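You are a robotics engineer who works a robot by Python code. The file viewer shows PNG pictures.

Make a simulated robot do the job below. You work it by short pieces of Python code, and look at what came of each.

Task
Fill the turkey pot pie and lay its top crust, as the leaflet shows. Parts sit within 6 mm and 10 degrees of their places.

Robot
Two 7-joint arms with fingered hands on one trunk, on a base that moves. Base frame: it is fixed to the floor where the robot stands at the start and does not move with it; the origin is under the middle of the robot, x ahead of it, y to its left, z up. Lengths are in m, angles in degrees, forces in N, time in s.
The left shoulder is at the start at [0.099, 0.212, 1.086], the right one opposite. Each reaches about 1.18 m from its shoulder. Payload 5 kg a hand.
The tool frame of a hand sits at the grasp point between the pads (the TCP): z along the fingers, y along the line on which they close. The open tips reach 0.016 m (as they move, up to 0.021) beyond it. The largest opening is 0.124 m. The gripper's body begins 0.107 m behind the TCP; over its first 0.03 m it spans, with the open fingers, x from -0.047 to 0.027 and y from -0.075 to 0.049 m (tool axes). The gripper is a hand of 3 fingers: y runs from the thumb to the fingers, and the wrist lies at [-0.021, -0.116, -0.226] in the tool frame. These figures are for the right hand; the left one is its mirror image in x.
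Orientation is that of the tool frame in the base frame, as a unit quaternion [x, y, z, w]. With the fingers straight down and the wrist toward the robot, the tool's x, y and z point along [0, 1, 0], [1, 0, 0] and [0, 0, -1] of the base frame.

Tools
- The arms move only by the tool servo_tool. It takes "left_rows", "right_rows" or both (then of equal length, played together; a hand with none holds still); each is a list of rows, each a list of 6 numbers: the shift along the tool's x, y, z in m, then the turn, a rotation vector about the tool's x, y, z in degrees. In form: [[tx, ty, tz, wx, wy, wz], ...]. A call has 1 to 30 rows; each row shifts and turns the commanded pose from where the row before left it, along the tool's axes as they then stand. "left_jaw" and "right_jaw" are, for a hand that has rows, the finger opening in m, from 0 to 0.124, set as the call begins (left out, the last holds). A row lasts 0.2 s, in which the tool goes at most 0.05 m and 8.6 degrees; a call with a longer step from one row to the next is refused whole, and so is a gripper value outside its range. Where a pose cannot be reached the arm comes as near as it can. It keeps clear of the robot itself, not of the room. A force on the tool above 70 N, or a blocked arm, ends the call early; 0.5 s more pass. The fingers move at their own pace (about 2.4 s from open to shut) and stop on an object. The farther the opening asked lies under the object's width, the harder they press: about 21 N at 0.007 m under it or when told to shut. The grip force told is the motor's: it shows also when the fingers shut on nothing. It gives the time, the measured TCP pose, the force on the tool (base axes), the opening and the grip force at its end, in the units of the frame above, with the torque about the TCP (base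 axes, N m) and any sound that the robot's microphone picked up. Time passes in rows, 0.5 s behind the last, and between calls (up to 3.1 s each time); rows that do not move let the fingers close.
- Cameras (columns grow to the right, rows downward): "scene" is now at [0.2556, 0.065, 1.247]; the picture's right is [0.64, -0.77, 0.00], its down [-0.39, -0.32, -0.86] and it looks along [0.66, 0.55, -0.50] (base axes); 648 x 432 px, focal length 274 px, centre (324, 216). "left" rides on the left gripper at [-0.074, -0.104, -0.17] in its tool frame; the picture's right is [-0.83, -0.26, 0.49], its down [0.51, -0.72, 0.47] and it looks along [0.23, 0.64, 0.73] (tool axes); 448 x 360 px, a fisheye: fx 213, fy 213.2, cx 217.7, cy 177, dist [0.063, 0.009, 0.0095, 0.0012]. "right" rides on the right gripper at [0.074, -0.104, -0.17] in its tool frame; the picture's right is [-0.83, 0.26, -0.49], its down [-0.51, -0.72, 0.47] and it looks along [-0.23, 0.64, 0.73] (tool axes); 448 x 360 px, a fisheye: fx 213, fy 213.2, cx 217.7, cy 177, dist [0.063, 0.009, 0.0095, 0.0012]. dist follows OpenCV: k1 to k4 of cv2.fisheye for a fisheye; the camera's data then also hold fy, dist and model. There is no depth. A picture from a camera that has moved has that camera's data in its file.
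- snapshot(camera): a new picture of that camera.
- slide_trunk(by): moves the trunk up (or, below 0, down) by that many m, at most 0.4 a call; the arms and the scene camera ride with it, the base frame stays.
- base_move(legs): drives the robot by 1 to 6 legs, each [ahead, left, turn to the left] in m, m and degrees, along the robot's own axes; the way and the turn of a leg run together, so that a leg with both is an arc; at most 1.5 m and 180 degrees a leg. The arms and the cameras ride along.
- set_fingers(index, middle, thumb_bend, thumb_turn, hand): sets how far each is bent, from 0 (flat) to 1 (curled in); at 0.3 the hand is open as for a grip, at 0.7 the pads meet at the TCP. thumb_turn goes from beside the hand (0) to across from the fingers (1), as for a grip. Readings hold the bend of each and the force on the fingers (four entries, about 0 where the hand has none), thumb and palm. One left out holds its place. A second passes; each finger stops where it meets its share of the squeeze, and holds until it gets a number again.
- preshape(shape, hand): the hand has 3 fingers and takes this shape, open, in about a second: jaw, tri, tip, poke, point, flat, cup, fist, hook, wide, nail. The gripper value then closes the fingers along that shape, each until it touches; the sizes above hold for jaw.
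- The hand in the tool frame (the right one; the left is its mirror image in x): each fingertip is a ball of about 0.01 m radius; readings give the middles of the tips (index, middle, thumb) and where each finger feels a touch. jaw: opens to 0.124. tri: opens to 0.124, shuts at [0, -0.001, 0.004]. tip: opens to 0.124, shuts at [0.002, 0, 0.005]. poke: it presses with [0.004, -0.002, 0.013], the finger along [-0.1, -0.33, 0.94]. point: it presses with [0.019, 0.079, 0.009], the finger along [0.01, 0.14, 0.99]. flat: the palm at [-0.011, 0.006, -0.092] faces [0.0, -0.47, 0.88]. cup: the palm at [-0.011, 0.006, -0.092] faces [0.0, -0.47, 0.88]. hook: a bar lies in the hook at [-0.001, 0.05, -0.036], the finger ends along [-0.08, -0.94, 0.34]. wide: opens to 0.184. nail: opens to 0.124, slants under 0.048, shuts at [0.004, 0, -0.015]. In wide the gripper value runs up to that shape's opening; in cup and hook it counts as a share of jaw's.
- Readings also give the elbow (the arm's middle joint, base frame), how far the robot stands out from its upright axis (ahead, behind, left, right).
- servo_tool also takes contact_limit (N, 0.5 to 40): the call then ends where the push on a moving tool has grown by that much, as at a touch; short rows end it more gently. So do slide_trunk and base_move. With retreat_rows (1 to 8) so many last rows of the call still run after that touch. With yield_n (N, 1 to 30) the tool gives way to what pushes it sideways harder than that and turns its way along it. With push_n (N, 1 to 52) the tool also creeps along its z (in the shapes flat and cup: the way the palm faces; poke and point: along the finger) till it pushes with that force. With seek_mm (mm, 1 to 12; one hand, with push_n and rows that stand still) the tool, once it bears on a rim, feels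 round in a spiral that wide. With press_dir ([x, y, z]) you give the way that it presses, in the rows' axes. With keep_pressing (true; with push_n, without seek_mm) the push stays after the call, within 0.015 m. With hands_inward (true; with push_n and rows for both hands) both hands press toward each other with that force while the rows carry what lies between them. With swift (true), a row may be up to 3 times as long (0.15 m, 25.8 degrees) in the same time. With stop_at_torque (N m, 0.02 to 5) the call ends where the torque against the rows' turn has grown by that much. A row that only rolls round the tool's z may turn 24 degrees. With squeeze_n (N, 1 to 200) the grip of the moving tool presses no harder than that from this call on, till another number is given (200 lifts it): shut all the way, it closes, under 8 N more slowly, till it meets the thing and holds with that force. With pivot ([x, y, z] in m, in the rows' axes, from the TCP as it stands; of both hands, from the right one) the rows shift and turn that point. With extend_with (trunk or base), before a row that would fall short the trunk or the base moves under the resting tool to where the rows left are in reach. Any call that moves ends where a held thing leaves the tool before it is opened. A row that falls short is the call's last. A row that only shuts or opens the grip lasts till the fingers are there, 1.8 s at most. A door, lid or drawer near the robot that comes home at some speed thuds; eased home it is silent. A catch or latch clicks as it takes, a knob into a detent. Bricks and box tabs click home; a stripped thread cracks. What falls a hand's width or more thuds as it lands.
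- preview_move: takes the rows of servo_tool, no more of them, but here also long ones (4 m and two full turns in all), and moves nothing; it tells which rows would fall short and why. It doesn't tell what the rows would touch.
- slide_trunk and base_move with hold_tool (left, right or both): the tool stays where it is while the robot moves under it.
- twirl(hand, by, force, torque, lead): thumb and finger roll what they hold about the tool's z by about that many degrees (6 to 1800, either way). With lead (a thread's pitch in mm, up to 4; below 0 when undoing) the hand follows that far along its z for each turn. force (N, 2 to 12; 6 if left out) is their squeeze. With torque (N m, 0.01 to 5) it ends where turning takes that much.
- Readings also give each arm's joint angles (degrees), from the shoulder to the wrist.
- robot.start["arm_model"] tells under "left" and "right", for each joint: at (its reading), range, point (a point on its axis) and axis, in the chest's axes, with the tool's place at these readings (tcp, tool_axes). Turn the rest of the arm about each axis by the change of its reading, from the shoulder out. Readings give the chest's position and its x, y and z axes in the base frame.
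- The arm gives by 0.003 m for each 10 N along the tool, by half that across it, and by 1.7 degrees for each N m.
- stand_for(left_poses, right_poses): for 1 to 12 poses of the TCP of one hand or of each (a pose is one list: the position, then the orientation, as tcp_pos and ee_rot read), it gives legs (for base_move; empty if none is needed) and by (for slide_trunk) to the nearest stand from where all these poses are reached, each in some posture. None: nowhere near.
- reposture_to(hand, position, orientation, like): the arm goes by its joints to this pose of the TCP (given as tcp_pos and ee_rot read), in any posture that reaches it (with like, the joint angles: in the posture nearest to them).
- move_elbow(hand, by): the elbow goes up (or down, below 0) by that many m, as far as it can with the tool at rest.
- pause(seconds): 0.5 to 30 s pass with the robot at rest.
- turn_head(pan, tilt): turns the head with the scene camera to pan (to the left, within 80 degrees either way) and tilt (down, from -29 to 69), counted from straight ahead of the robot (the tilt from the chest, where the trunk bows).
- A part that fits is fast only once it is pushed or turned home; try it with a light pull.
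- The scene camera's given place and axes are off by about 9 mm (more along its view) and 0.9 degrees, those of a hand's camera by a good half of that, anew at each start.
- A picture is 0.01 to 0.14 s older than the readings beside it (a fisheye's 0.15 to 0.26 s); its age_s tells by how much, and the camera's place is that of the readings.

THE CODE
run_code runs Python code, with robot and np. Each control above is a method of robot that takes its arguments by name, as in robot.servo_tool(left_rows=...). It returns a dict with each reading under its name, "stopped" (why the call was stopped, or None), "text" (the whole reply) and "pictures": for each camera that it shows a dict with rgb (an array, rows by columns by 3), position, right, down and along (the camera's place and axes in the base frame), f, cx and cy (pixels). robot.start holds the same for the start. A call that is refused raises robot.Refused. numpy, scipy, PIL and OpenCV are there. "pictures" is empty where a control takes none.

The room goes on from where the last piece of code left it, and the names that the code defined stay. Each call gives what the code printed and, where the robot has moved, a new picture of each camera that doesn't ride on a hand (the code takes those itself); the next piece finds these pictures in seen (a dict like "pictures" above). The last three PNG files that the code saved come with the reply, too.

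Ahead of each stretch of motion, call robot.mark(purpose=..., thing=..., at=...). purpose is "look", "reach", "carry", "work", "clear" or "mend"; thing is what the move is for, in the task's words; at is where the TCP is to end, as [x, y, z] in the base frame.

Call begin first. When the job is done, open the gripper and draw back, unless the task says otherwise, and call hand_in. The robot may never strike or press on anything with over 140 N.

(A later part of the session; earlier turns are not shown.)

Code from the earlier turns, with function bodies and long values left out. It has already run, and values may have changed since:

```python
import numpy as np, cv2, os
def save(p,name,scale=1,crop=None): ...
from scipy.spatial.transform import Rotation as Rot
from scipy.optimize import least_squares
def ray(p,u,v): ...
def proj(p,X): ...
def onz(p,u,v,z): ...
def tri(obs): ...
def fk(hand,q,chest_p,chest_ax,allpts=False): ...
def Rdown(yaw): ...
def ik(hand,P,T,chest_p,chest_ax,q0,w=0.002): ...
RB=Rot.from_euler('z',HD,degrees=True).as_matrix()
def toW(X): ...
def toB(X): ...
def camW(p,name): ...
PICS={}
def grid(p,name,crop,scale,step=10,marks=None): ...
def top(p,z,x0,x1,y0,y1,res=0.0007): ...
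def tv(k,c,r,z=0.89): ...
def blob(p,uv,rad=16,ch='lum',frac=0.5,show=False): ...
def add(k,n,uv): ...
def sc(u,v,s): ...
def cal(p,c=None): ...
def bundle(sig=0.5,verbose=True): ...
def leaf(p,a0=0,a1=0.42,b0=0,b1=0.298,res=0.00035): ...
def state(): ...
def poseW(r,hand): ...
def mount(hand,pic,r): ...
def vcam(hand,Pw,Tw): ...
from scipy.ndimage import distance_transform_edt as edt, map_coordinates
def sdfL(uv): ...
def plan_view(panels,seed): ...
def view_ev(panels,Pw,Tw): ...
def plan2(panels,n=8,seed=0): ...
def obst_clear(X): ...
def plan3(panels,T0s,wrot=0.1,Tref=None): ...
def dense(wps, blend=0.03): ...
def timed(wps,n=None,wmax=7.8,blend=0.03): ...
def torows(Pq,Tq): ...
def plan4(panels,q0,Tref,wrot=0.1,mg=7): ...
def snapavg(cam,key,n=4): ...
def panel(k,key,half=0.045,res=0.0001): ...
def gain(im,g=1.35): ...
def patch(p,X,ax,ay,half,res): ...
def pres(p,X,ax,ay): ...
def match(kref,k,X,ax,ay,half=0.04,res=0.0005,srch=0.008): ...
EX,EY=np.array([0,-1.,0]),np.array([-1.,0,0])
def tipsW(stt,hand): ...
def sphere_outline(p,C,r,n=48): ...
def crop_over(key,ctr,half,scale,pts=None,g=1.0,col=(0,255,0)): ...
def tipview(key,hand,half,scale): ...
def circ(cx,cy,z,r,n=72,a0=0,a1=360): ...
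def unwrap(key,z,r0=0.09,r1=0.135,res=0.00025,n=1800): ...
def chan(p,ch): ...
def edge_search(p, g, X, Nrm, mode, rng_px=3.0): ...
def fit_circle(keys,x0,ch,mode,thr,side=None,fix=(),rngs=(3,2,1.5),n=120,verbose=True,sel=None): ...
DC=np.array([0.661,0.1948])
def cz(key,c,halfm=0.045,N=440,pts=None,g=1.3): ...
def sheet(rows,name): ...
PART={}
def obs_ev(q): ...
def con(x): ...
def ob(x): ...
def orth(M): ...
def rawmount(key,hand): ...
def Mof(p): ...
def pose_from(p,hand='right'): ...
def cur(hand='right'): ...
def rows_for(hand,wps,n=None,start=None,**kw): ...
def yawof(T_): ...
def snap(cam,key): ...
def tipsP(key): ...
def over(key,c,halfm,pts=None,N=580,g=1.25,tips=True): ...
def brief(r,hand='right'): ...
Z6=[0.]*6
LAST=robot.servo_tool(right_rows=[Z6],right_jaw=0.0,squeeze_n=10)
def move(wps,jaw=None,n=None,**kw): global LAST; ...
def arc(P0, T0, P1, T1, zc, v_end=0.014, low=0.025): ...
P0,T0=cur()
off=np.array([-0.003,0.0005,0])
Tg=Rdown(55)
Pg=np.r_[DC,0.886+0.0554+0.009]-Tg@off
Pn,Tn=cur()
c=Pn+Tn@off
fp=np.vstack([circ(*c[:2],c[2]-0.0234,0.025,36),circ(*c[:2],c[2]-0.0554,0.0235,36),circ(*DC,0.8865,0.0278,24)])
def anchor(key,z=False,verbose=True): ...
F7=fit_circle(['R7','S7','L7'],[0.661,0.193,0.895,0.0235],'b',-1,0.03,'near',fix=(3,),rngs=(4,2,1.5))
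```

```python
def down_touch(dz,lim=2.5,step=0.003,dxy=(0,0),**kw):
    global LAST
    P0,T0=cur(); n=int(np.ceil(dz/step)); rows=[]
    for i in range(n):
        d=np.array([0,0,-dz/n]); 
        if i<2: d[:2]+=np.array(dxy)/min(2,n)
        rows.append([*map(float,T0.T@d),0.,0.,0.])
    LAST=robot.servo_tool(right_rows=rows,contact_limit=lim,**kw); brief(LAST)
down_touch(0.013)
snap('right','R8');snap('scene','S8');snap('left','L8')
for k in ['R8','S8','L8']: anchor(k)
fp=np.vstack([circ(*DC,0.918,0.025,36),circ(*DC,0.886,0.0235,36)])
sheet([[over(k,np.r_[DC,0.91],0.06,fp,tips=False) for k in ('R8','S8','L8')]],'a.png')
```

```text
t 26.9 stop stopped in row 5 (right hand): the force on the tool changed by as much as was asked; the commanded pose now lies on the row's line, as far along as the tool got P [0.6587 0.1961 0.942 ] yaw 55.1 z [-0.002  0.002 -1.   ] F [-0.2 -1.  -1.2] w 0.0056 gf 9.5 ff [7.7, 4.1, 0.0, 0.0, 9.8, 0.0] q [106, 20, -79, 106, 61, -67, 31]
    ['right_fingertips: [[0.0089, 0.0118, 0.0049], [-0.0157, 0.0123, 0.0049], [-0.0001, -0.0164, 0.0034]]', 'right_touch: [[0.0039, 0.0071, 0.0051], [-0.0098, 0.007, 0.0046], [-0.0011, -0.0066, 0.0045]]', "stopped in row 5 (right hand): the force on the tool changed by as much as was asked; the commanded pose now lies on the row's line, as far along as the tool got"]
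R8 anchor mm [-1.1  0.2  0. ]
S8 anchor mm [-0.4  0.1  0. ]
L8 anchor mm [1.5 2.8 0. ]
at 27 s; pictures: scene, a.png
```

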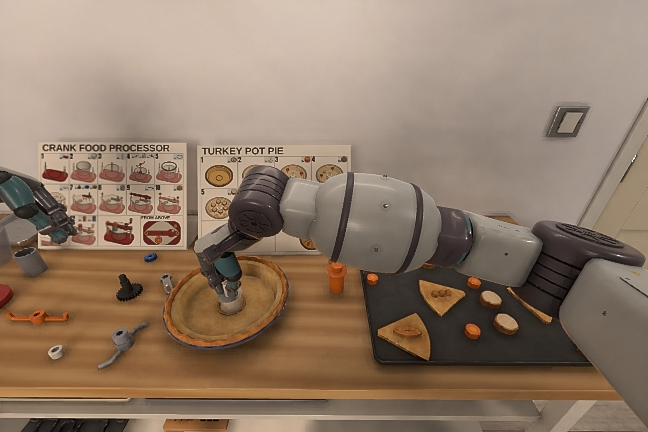

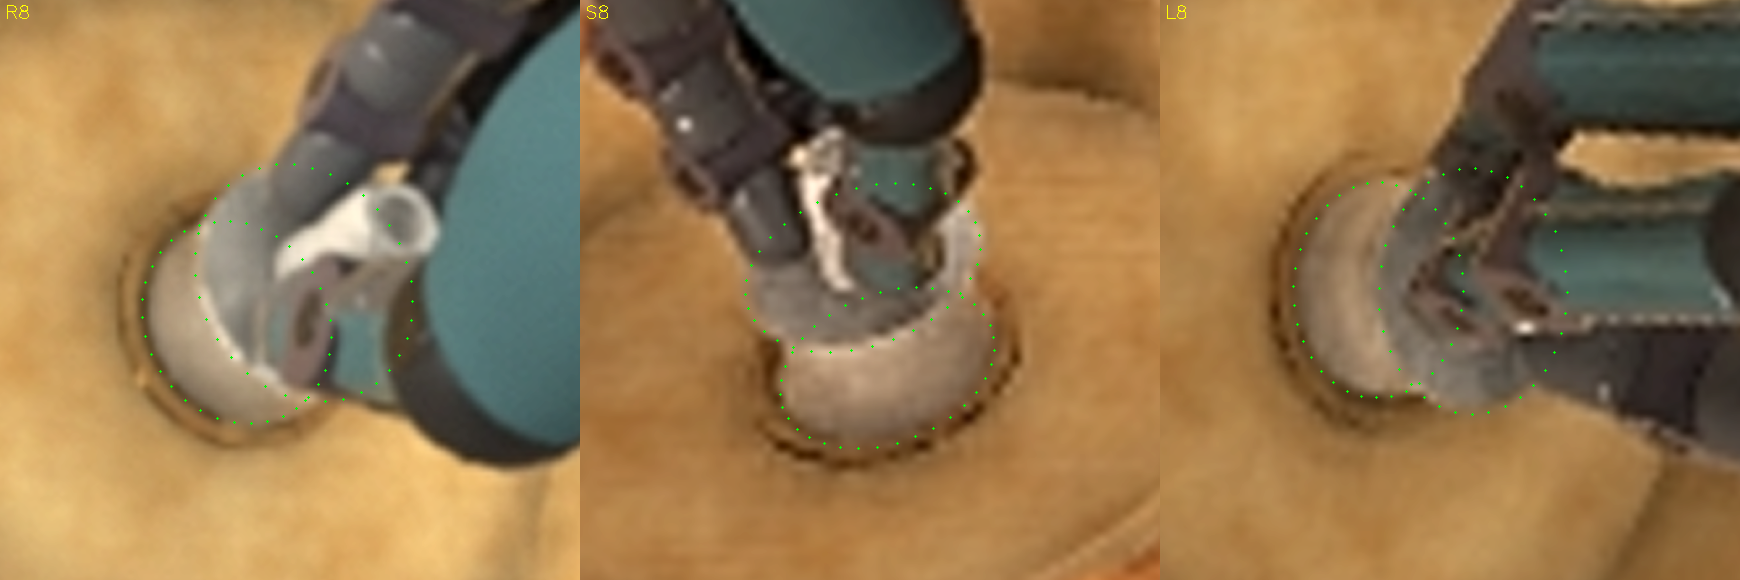

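```python
def move(wps,jaw=None,n=None,wait=0,**kw):
    global LAST
    rows,Pq,Tq=rows_for('right',wps,n=n); rows=[Z6]*wait+rows
    assert len(rows)<=30,len(rows)
    pv=robot.preview_move(right_rows=rows)
    if not pv['text'].startswith('every'): print(pv['text']); raise RuntimeError('out of reach')
    if jaw is not None: kw['right_jaw']=float(jaw)
    LAST=robot.servo_tool(right_rows=rows,**kw); print('rows',len(rows),end=' '); brief(LAST)
P0,T0=cur()
robot.mark(purpose='clear',thing='the pie funnel',at=toB(P0+[0,0,0.06]).tolist())
Pc=np.r_[PART['C1'][:2],0.97]
move([(P0+[0,0,0.03],T0,0.02,0.0001),(P0+[0,0,0.085],T0,0.04,0.04),(np.r_[Pc[:2],1.02],Rdown(5),0.046,0.04),(Pc,Rdown(5),0.03)],jaw=0.05,wait=2)
robot.mark(purpose='reach',thing='a carrot slice',at=toB(np.r_[Pc[:2],0.897]).tolist())
LAST=robot.preshape(shape='tip',hand='right'); brief(LAST); print(LAST['right_bend'])
snap('right','R9');snap('scene','S9');snap('left','L9')
save(PICS['R9'],'a.png',2.5)
for k in ['R9','S9','L9']: anchor(k)
sheet([[over('S9',cur()[0]+[0,0,0.02],0.11)]+[over(k,np.r_[DC,0.91],0.06,fp,tips=False) for k in ('S9','L9')]],'b.png')
```

```text
rows 15 t 32.0 stop None P [ 0.7347 -0.1214  0.9697] yaw 4.9 z [ 0.006 -0.002 -1.   ] F [ 0.  -0.2 -0.8] w 0.0478 gf 0.1 ff [0.0, 0.1, 0.0, 0.1, 0.0, 0.0] q [107, 48, -75, 117, 52, -81, 62]
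    ['right_fingertips: [[0.0085, 0.0354, 0.0048], [-0.0161, 0.0342, 0.0046], [-0.0002, -0.0365, 0.0035]]']
t 32.9 stop None P [ 0.7348 -0.1213  0.9696] yaw 5.0 z [ 0.006 -0.003 -1.   ] F [-1.5  0.1  0.4] w 0.1172 gf 0.0 ff [0.0, 0.1, 0.0, 0.1, 0.1, 0.0] q [107, 48, -75, 117, 52, -81, 62]
    ['right_fingertips: [[-0.0003, 0.0701, 0.0031], [-0.0131, -0.0038, -0.0532], [0.0004, -0.0708, 0.0026]]']
[0.31, 0.91, 0.35, 0.98]
R9 anchor mm [-0.6 -0.3  0. ]
S9 anchor mm [-0.2  0.1  0. ]
L9 anchor mm [1.4 2.3 0. ]
at 36 s; pictures: scene, a.png, b.png
```

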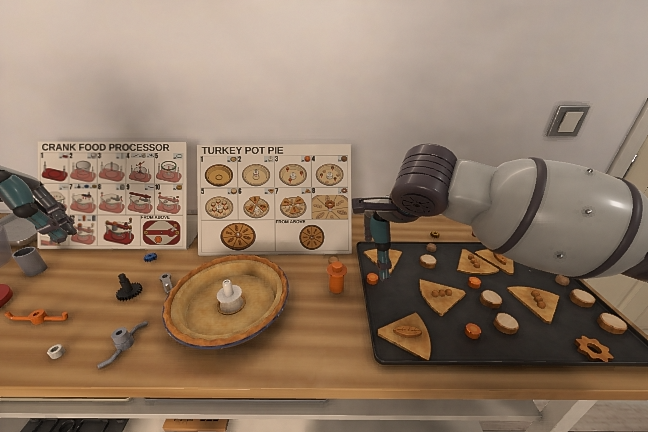

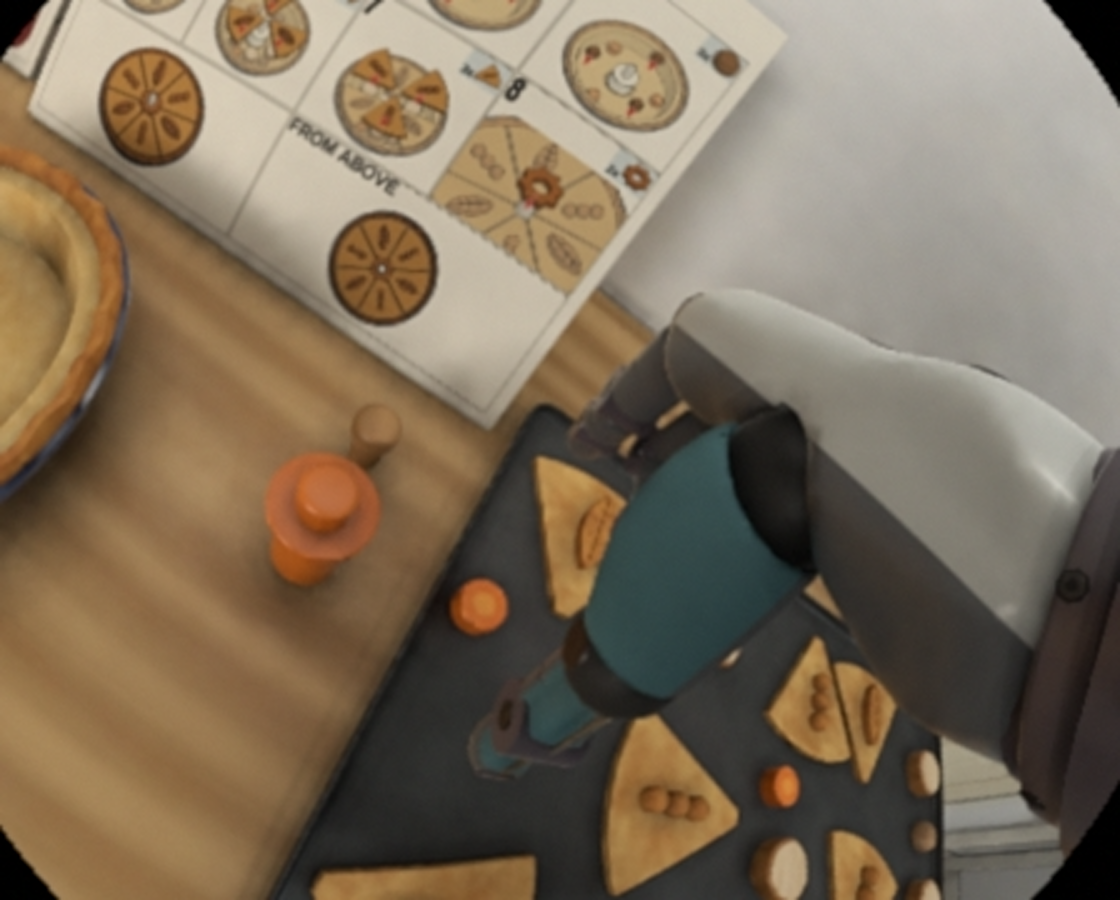

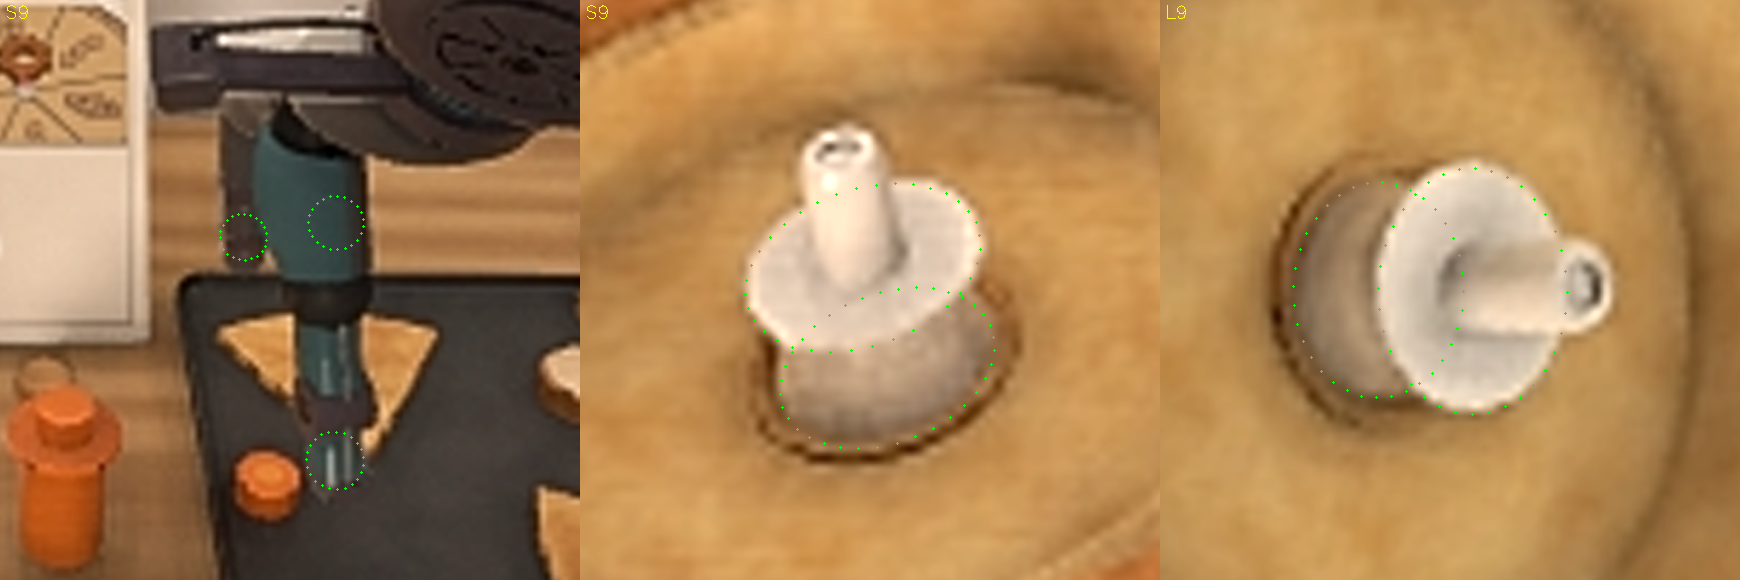

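```python
c1=fit_circle(['R9'],[0.7352,-0.1223,0.8941,0.0129],'r',-1,0.03,'far',n=36,fix=(2,))
Tc=Rdown(5); Pc=np.r_[PART['C1'][:2],0.902]-Tc@[0.001,0,0]
move([(Pc,Tc,0.014)],jaw=0.042,n=9)
down_touch(0.010,lim=2.0,step=0.002)
snap('right','R10');snap('scene','S10')
cp_=np.vstack([circ(*PART['C1'],24),circ(*PART['C1'][:2],0.881,0.013,24)])
sheet([[over(k,np.r_[PART['C1'][:2],0.9],0.05,cp_) for k in ('R10','S10')]],'a.png')
```

```text
[ 0.7351 -0.1226  0.8941  0.0129] {'R9': (18, 0.03, 0.05)}
rows 9 t 40.5 stop None P [ 0.7354 -0.1247  0.9031] yaw 4.9 z [-0.004 -0.003 -1.   ] F [-0.1 -0.   0.3] w 0.0434 gf 3.9 ff [0.1, 0.0, 0.0, 0.1, 0.0, 0.0] q [102, 48, -77, 116, 46, -77, 63]
    ['right_fingertips: [[0.0008, 0.0304, 0.0049], [-0.0129, -0.004, -0.0574], [-0.0003, -0.0319, 0.0034]]']
t 41.8 stop stopped in row 4 (right hand): the force on the tool changed by as much as was asked; the commanded pose now lies on the row's line, as far along as the tool got P [ 0.736  -0.1253  0.901 ] yaw 4.9 z [-0.002 -0.001 -1.   ] F [-0.  -0.3  1.8] w 0.0402 gf 0.1 ff [1.5, 0.0, 0.0, 0.0, 0.0, 0.0] q [101, 48, -77, 116, 46, -77, 63]
    ['right_fingertips: [[0.001, 0.0294, 0.0062], [-0.0129, -0.004, -0.0574], [-0.0003, -0.0319, 0.0034]]', 'right_touch: [[0.0029, 0.0339, 0.0169], -, -]', "stopped in row 4 (right hand): the force on the tool changed by as much as was asked; the commanded pose now lies on the row's line, as far along as the tool got"]
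at 42 s; pictures: scene, a.png
```

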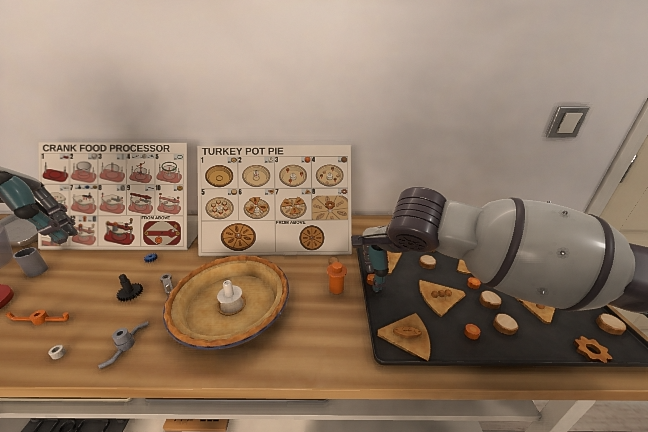

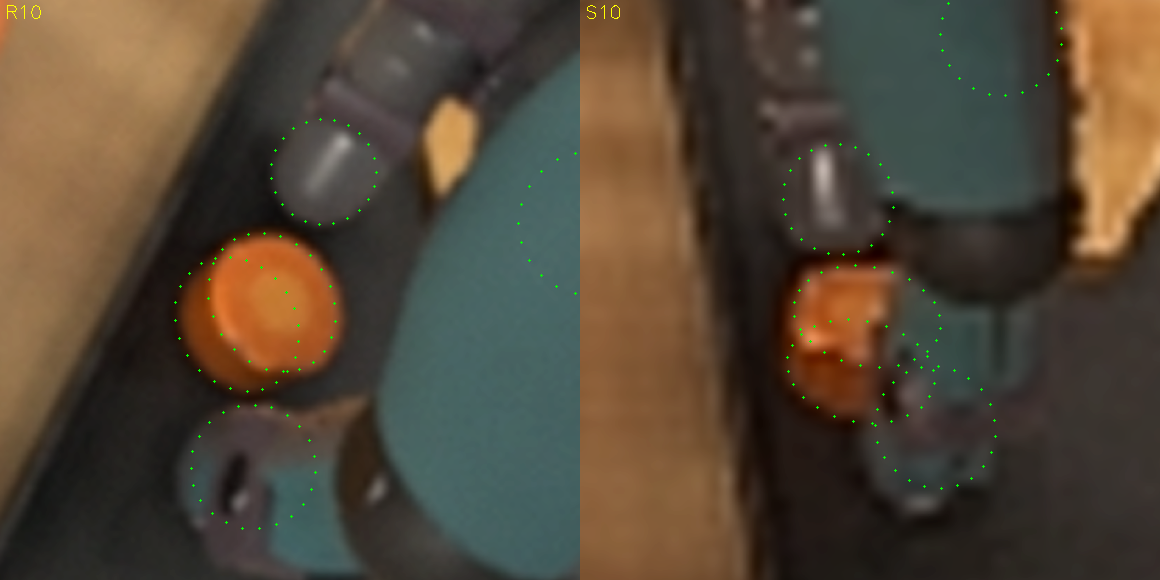

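```python
print(poseW(LAST,'right')[0])
def grip(sq=6,**kw):
    global LAST
    LAST=robot.servo_tool(right_rows=[Z6],right_jaw=0.0,squeeze_n=sq,**kw); brief(LAST)
grip(6)
snap('right','R11');snap('scene','S11')
sheet([[over(k,np.r_[PART['C1'][:2],0.9],0.05,cp_) for k in ('R11','S11')]],'a.png')
```

```text
[ 0.7354 -0.1257  0.9016]
t 43.5 stop None P [ 0.7361 -0.1254  0.9009] yaw 4.9 z [-0.003 -0.001 -1.   ] F [1.2 0.5 1.7] w 0.0179 gf 5.8 ff [8.5, 0.0, 0.0, 0.0, 6.3, 0.1] q [101, 48, -77, 116, 46, -77, 63]
    ['right_mean force: [0.38, 0.33, 2.17]', 'right_fingertips: [[0.0018, 0.0177, 0.0049], [-0.0129, -0.0055, -0.0637], [-0.0002, -0.0215, 0.0041]]', 'right_touch: [[0.0034, 0.0129, 0.0082], -, [0.0006, -0.0142, 0.0043]]']
at 44 s; pictures: scene, a.png
```

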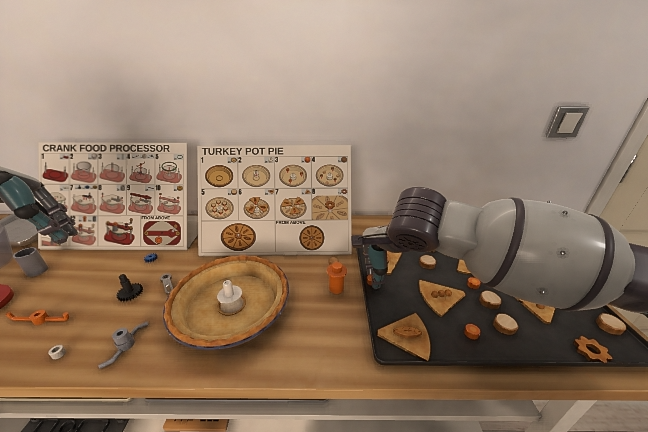

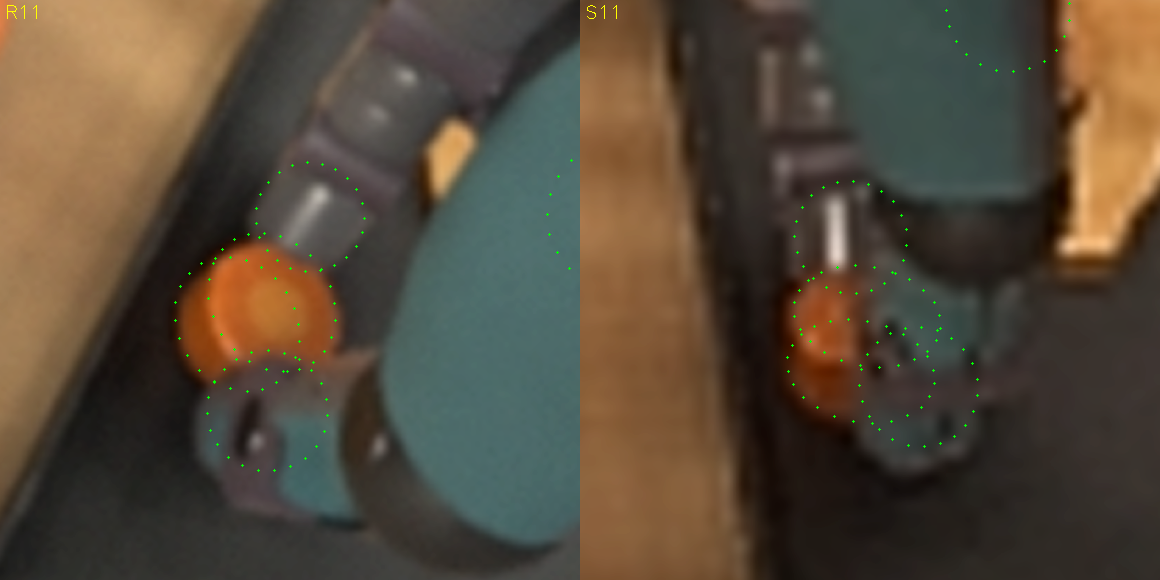

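```python
def slot(head,r): return DC+r*np.array([np.cos(np.radians(head)),np.sin(np.radians(head))])
RC,RT=0.0745,0.058
NP=[11]
def pics(cams='RSL',anc=True):
    NP[0]+=1; ks=[]
    for c in cams:
        k='%s%d'%(c,NP[0]); snap({'R':'right','S':'scene','L':'left'}[c],k); ks.append(k)
        if anc: 
            d=anchor(k,verbose=False)
            if c=='R': print(k,'anchor mm',(d*1000).round(1))
    return ks
tg=slot(-60,RC); Tg=Rdown(30); off=np.array([0.002,-0.0015,0]); Pg=np.r_[tg,0.9135]-Tg@off
robot.mark(purpose='carry',thing='a carrot slice',at=toB(Pg-[0,0,0.006]).tolist())
P0,T0=cur(); move(arc(P0,T0,Pg,Tg,1.0))
ks=pics(); zt=cur()[0][2]-0.0068
cp_=np.vstack([circ(*tg,zt,0.013,24),circ(*tg,zt-0.012,0.013,24)])
sheet([[over(k,np.r_[tg,0.905],0.05,cp_,tips=False) for k in ks]],'a.png')
```

```text
rows 14 t 46.8 stop None P [0.6989 0.1299 0.9135] yaw 29.8 z [-0.  0. -1.] F [ 0.4 -0.2 -0.5] w 0.0182 gf 5.7 ff [5.4, 0.1, 0.1, 0.0, 5.5, 0.0] q [104, 24, -80, 109, 48, -75, 54]
    ['right_fingertips: [[0.002, 0.017, 0.0057], [-0.013, -0.0031, -0.0707], [-0.0002, -0.0215, 0.0041]]', 'right_touch: [[0.0018, 0.0098, 0.0061], -, [0.0012, -0.0141, 0.0037]]']
R12 anchor mm [-0.7  1.5  0. ]
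at 47 s; pictures: scene, a.png
```

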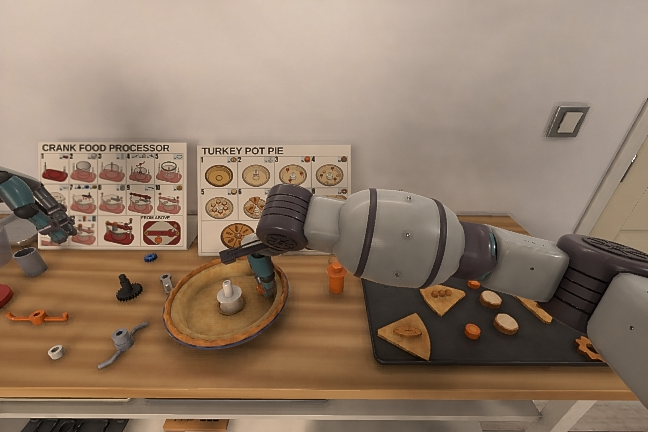

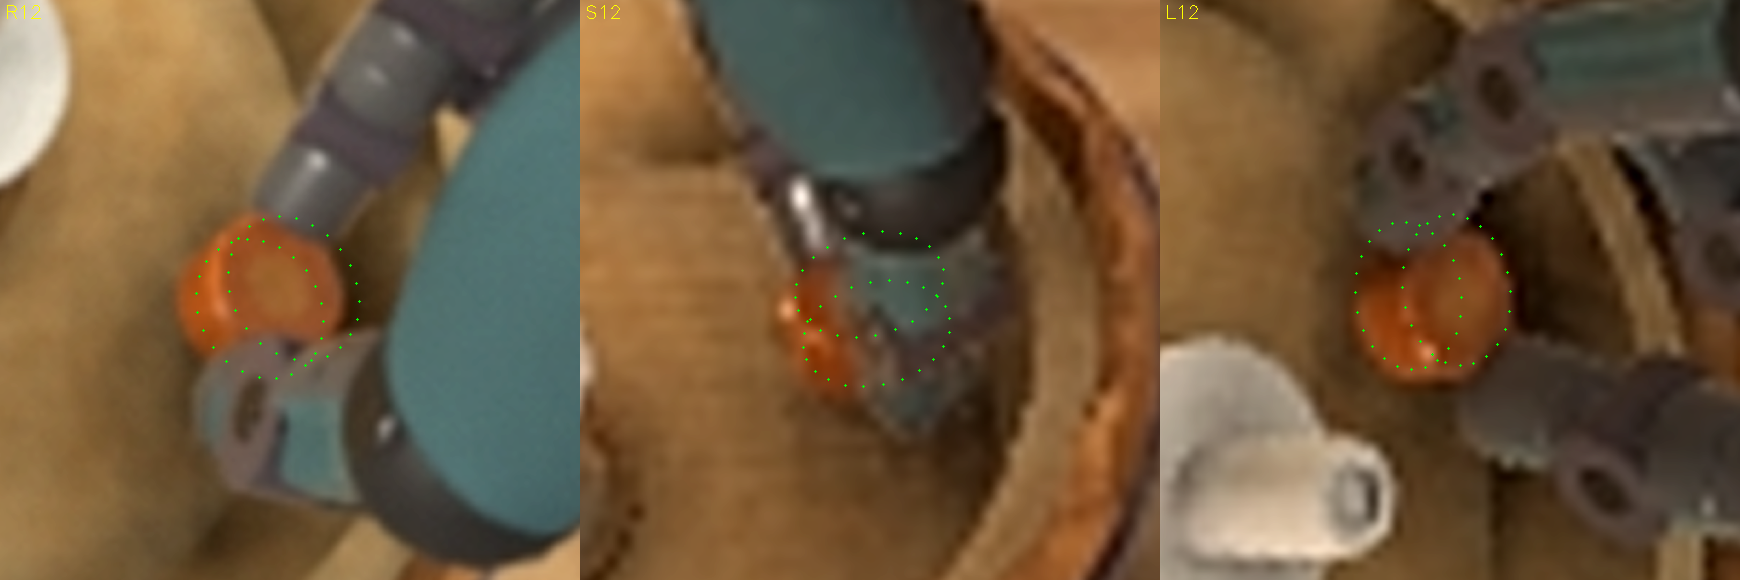

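```python
def fit_cyl(keys,x0,r,h,ch='gr',mode=1,thr=0.015,fixz=False,rngs=(5,3,2),n=48,rb=None,verbose=True,bg='dish'):
    # x0: centre of the top face; outline = far edge of the top, near edge of the foot
    x=np.array(x0,float); t=np.radians(np.linspace(0,360,n,endpoint=False)); rb=rb or r
    Nr=np.stack([np.cos(t),np.sin(t),0*t],1); Tg_=np.stack([-np.sin(t),np.cos(t),0*t],1); z0=x[2]
    for rg in rngs:
        data=[]
        for k in keys:
            p=cal(PICS[k]); v=x+Nr*r-p['position']; far=((v*Nr).sum(1)>0)[:,None]
            D=np.where(far,Nr*r,Nr*rb-[0,0,h]); sc_=min(1,pres(p,x,EX,EY)[0]+0.1)
            q,nn,st_,ok=edge_search(p,chan(p,ch),x+D,(Nr,Tg_),mode,max(round(rg*sc_),1.5)); ok&=st_>thr
            br=chan(p,'br'); smp=lambda g,Q:map_coordinates(g,[Q[:,1],Q[:,0]],order=1,mode='nearest')
            ok&=smp(br,q-nn*2*sc_)<0.7
            if bg=='dish': ok&=(smp(br,q+nn*2.5*sc_)<0.56)
            data.append((p,q[ok],nn[ok],D[ok]))
        def f(y,split=False):
            o=[((proj(p,y+D)-q)*nn).sum(1) if len(D) else np.zeros(0) for p,q,nn,D in data]
            return o if split else np.concatenate(o+[[(y[2]-z0)/(0.00005 if fixz else 0.003)]])
        x=least_squares(f,x,loss='cauchy',f_scale=0.5,x_scale=0.001).x
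        if fixz: x[2]=z0
    if verbose: print(x.round(4),{k:(len(e),round(float(np.median(e)),2),round(float(np.median(np.abs(e))),2)) for k,e in zip(keys,f(x,True)) if len(e)})
    return x
x=fit_cyl(ks,np.r_[tg,zt],0.013,0.012); print((tg-x[:2])*1000)
for k in ks: fit_cyl([k],x,0.013,0.012,fixz=True)
sheet([[over(k,np.r_[tg,0.905],0.05,np.vstack([circ(*x,0.013,24),circ(*x[:2],x[2]-0.012,0.013,24)]),tips=False) for k in ks]],'a.png')
```

```text
[0.6944 0.1316 0.9056] {'R12': (21, 0.05, 0.3), 'S12': (19, 0.31, 0.79), 'L12': (33, 0.14, 0.26)}
[ 3.8267 -1.3156]
[0.6946 0.1319 0.9056] {'R12': (22, 0.2, 0.23)}
[0.6925 0.1289 0.9056] {'S12': (16, -0.08, 0.31)}
[0.6941 0.1316 0.9056] {'L12': (35, 0.12, 0.21)}
at 47 s; pictures: a.png
```

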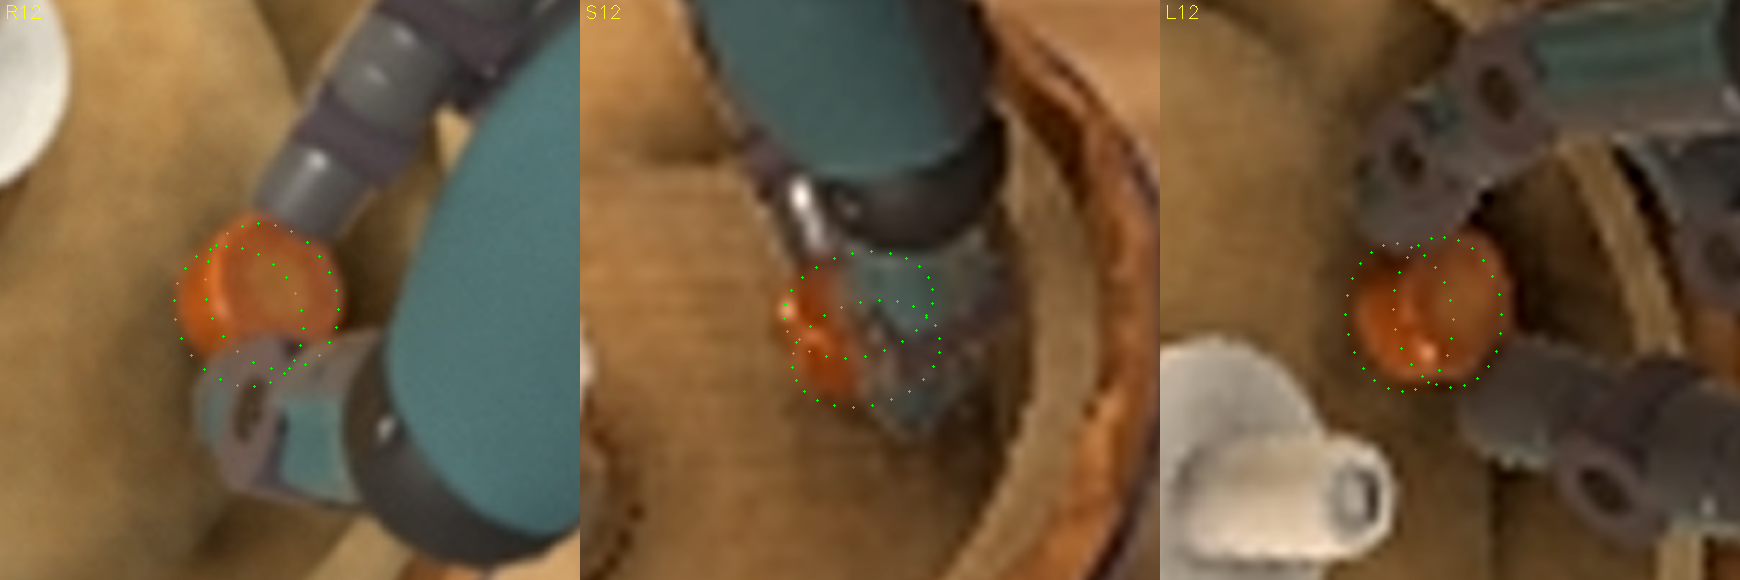

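```python
down_touch(0.010,lim=2.0,step=0.002,dxy=(0.0027,-0.0012))
ks=pics(); 
cp_=np.vstack([circ(*tg,0.900,0.013,24),circ(*tg,0.888,0.013,24)])
sheet([[over(k,np.r_[tg,0.9],0.05,cp_,tips=False) for k in ks]],'a.png')
```

```text
t 48.3 stop stopped in row 5 (right hand): the force on the tool changed by as much as was asked; the commanded pose now lies on the row's line, as far along as the tool got P [0.7028 0.1273 0.9085] yaw 30.0 z [ 0.002 -0.001 -1.   ] F [ 1.3 -0.4  0.8] w 0.0176 gf 5.7 ff [6.1, 0.0, 0.0, 0.0, 5.7, 0.1] q [104, 24, -80, 108, 48, -75, 54]
    ['right_fingertips: [[0.002, 0.017, 0.0057], [-0.013, -0.0031, -0.0707], [0.0021, -0.0227, 0.0044]]', 'right_touch: [[0.0025, 0.0114, 0.0076], -, [0.002, -0.0143, 0.0042]]', "stopped in row 5 (right hand): the force on the tool changed by as much as was asked; the commanded pose now lies on the row's line, as far along as the tool got"]
R13 anchor mm [-1.6  0.9  0. ]
at 48 s; pictures: scene, a.png
```

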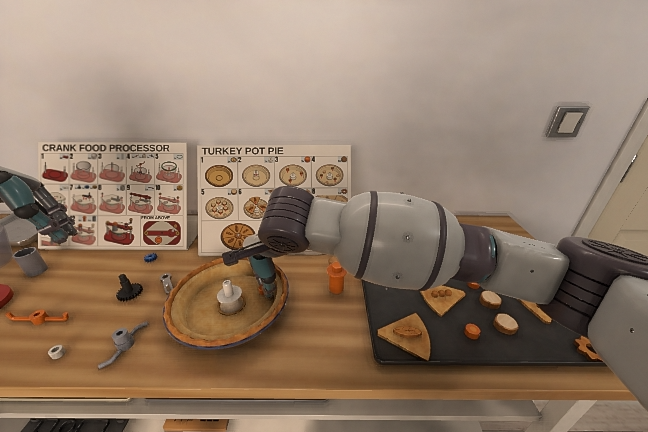

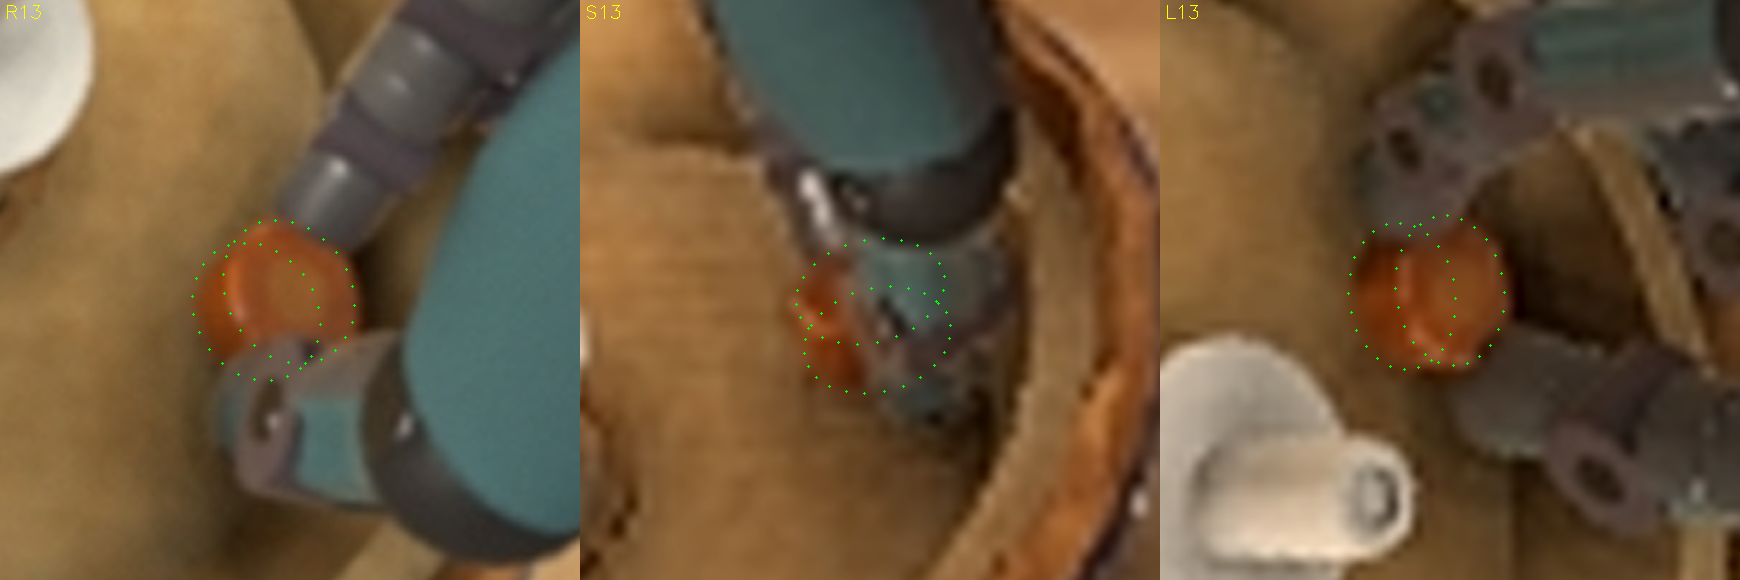

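```python
CMD={'P':None}
def est():
    Pc_,Tc_=cur(); Pm=0.6*Pc_+0.4*poseW(LAST,'right')[0]
    if CMD['P'] is not None: 
        d=Pm-CMD['P']; Pm=CMD['P']+d*np.array([0.45,0.45,1.0 if CMD.get('zfree') else 0.45]) if np.linalg.norm(d[:2])<0.004 else Pm
    return Pm,Tc_
def move(wps,jaw=None,n=None,wait=0,**kw):
    global LAST
    rows,Pq,Tq=rows_for('right',wps,n=n,start=est()); rows=[Z6]*wait+rows
    assert len(rows)<=30,len(rows)
    pv=robot.preview_move(right_rows=rows)
    if not pv['text'].startswith('every'): print(pv['text']); raise RuntimeError('out of reach')
    if jaw is not None: kw['right_jaw']=float(jaw)
    LAST=robot.servo_tool(right_rows=rows,**kw); print('rows',len(rows),end=' '); brief(LAST)
    CMD['P']=Pq[-1].copy() if LAST['stopped'] is None else None; CMD['zfree']=False
def down_touch(dz,lim=2.0,step=0.002,dxy=(0,0),dyaw=0.,**kw):
    global LAST
    P0,T0=est(); n=int(np.ceil(dz/step)); Pq=[P0];Tq=[T0]
    for i in range(n):
        f=min((i+1)/min(2,n),1)
        Pq.append(P0+np.r_[np.array(dxy)*f,-dz*(i+1)/n]); Tq.append(Rot.from_euler('z',dyaw*f,degrees=True).as_matrix()@T0)
    LAST=robot.servo_tool(right_rows=torows(Pq,Tq),contact_limit=lim,**kw); brief(LAST)
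    CMD['P']=Pq[-1].copy(); CMD['zfree']=True
_b=brief
def brief(r,hand='right'):
    Pw,Tw=cur(hand)
    print('t',r['time'],'stop',(r['stopped'] or '')[:60],'P',Pw.round(4),'rd',poseW(r,hand)[0].round(4),'yaw %.1f'%yawof(Tw),'F',(np.array(r[hand+'_wrist_force'])@RB).round(1),'w',r[hand+'_grip_width'],'ff',r[hand+'_finger forces'],'q',np.round(r[hand+'_joint angles']).astype(int).tolist())
    std=('time','left_','right_tcp','right_ee','right_wrist_force','right_ft_t','right_grip','right_shape','right_bend','right_finger f','right_joint','right_elbow','trunk','robot x','stands','chest','head','right joints allow','left joints allow','stopped in row')
    extra=[l for l in r['text'].split('\n') if not l.startswith(std)]
    if extra: print('   ',extra)
def reach(xy,yaw,z,jaw,thing,zc=1.0,wait=2,off=(0.001,-0.001,0)):
    Tp=Rdown(yaw); Pp=np.r_[xy,z]-Tp@np.array(off); P0,T0=est()
    robot.mark(purpose='reach',thing=thing,at=toB(Pp).tolist())
    move(arc(P0,T0,Pp,Tp,zc,v_end=0.010),jaw=jaw,wait=wait)
def intool(X):
    Pw,Tw=cur(); return Tw.T@(np.asarray(X)-Pw)
PLACED={'C1':tg}
reach(PART['C2'][:2],85,0.9025,0.032,'a carrot slice')
ks=pics('RS',anc=False)
x=fit_circle([ks[0]],[*PART['C2']],'r',-1,0.03,'far',n=36,fix=(2,3)); print('in tool',intool(x[:3]).round(4))
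anchor(ks[1]); snap('left','Lx'); anchor('Lx')
cp_=np.vstack([circ(*tg,0.900,0.013,24),circ(*tg,0.888,0.013,24)])
sheet([[over(ks[0],x[:3],0.05,circ(*x,24)),over(ks[1],np.r_[tg,0.9],0.05,cp_,tips=False),over('Lx',np.r_[tg,0.9],0.05,cp_,tips=False)]],'a.png')
```

```text
rows 21 t 53.7 stop  P [ 0.7222 -0.3589  0.9008] rd [ 0.7216 -0.3597  0.9004] yaw 84.8 F [ 0.2 -0.3  0.2] w 0.0346 ff [0.1, 0.0, 0.0, 0.1, 0.1, 0.0] q [94, 62, -63, 88, 112, -76, -65]
    ['right_fingertips: [[0.0013, 0.026, 0.005], [-0.0124, -0.0037, -0.0572], [-0.0004, -0.0267, 0.0038]]']
[ 0.7189 -0.3628  0.8941  0.0128] {'R14': (18, 0.07, 0.14)}
in tool [ 0.003  -0.0042  0.0067]
S14 anchor mm [-0.2  0.2  0. ]
Lx anchor mm [1.4 2.  0. ]
at 54 s; pictures: scene, a.png
```

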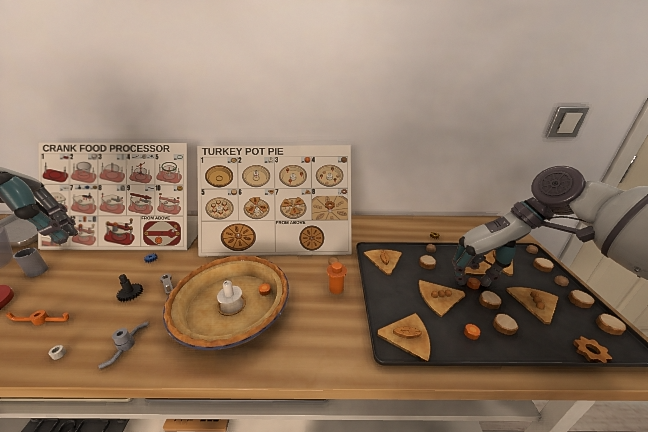

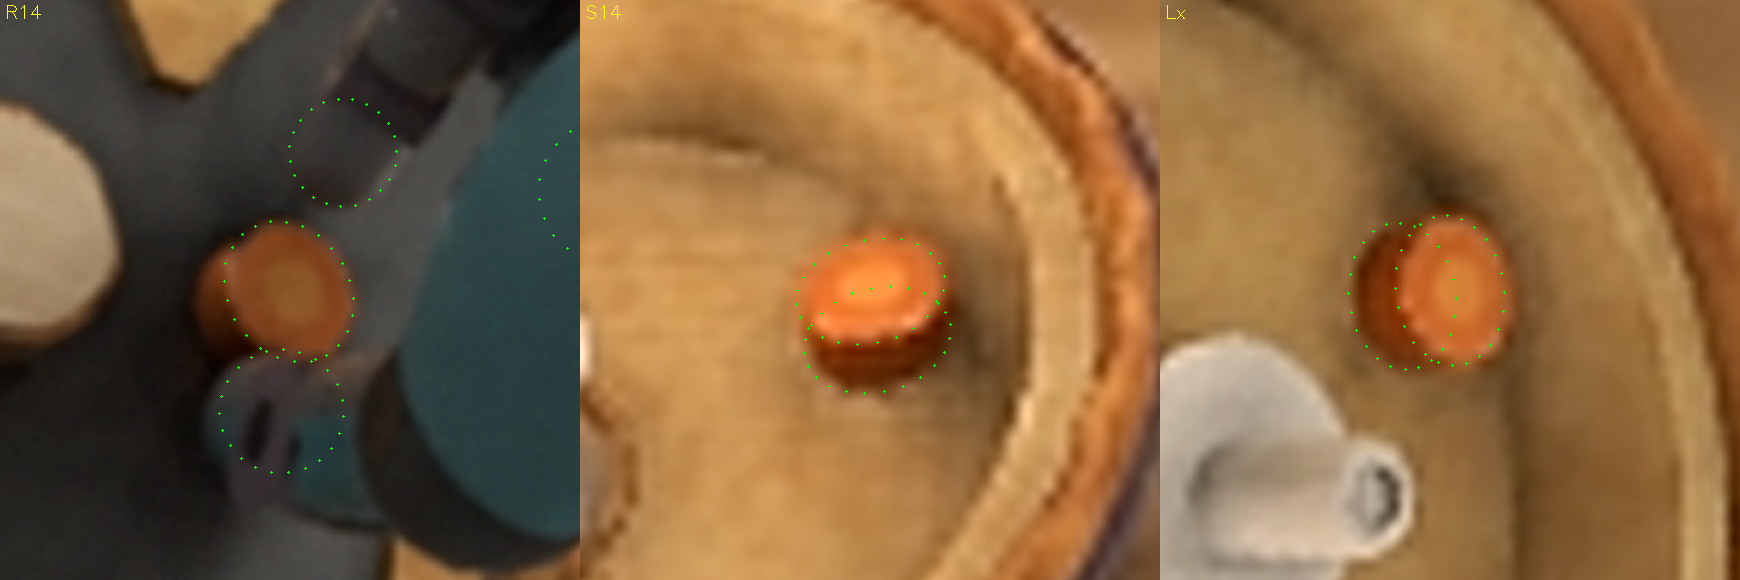

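```python
def held_off(x_tool):
    f=np.array(LAST['right_fingertips']); return np.array([x_tool,(f[0,1]+f[2,1])/2,0])
def carry(tg,yaw,off,z,thing,zc=1.0,tilt=None):
    Tg=Rdown(yaw); Pg=np.r_[tg,z]-Tg@off
    robot.mark(purpose='carry',thing=thing,at=toB(Pg-[0,0,0.005]).tolist())
    P0,T0=est(); move(arc(P0,T0,Pg,Tg,zc))
def show_cyl(ks,tg,zt,r,h,x=None,name='a.png',half=0.05):
    pts=np.vstack([circ(*tg,zt,r,24),circ(*tg,zt-h,r,24)])
    sheet([[over(k,np.r_[tg,zt],half,pts,tips=False) for k in ks]],name)
grip(6); assert 0.012<LAST['right_grip_width']<0.024
tg=slot(180,RC); carry(tg,88,held_off(0.003),0.9135,'a carrot slice')
ks=pics(); zt=cur()[0][2]-0.0068
x=fit_cyl(ks,np.r_[tg,zt],0.013,0.011); print('corr',(tg-x[:2])*1000)
for k in ks: fit_cyl([k],x,0.013,0.011,fixz=True)
show_cyl(ks,tg,zt,0.013,0.012)
```

```text
t 55.2 stop  P [ 0.7219 -0.3586  0.9012] rd [ 0.7214 -0.3595  0.9006] yaw 84.8 F [ 0.3 -0.4  1.4] w 0.0205 ff [7.3, 0.0, 0.0, 0.0, 5.4, 0.1] q [94, 62, -63, 88, 112, -76, -65]
    ['right_mean force: [0.1, 0.39, 1.22]', 'right_fingertips: [[0.0012, 0.0188, 0.0048], [-0.0125, -0.0041, -0.064], [0.0004, -0.0216, 0.0029]]', 'right_touch: [[0.0037, 0.0155, 0.0084], -, [0.0, -0.0115, 0.0037]]']
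rows 20 t 59.6 stop  P [0.5862 0.1976 0.9108] rd [0.5851 0.196  0.9127] yaw 88.1 F [-0.5 -0.2 -0.2] w 0.0204 ff [5.5, 0.0, 0.1, 0.1, 5.5, 0.1] q [104, 21, -79, 107, 80, -62, -5]
    ['right_fingertips: [[0.0012, 0.0188, 0.0048], [-0.0118, -0.0025, -0.0712], [0.0004, -0.0216, 0.0029]]', 'right_touch: [[0.0025, 0.0117, 0.0069], -, [-0.0003, -0.0119, 0.0038]]']
R15 anchor mm [1.  4.5 0. ]
[0.5831 0.1974 0.9098] {'R15': (25, -0.22, 0.27), 'S15': (21, 0.73, 0.73), 'L15': (11, -0.12, 0.13)}
corr [ 3.4386 -2.578 ]
[0.5831 0.1974 0.9098] {'R15': (24, -0.17, 0.23)}
[0.5811 0.1948 0.9098] {'S15': (27, -0.02, 0.32)}
[0.5836 0.1964 0.9098] {'L15': (11, -0.12, 0.13)}
at 60 s; pictures: scene, a.png
```

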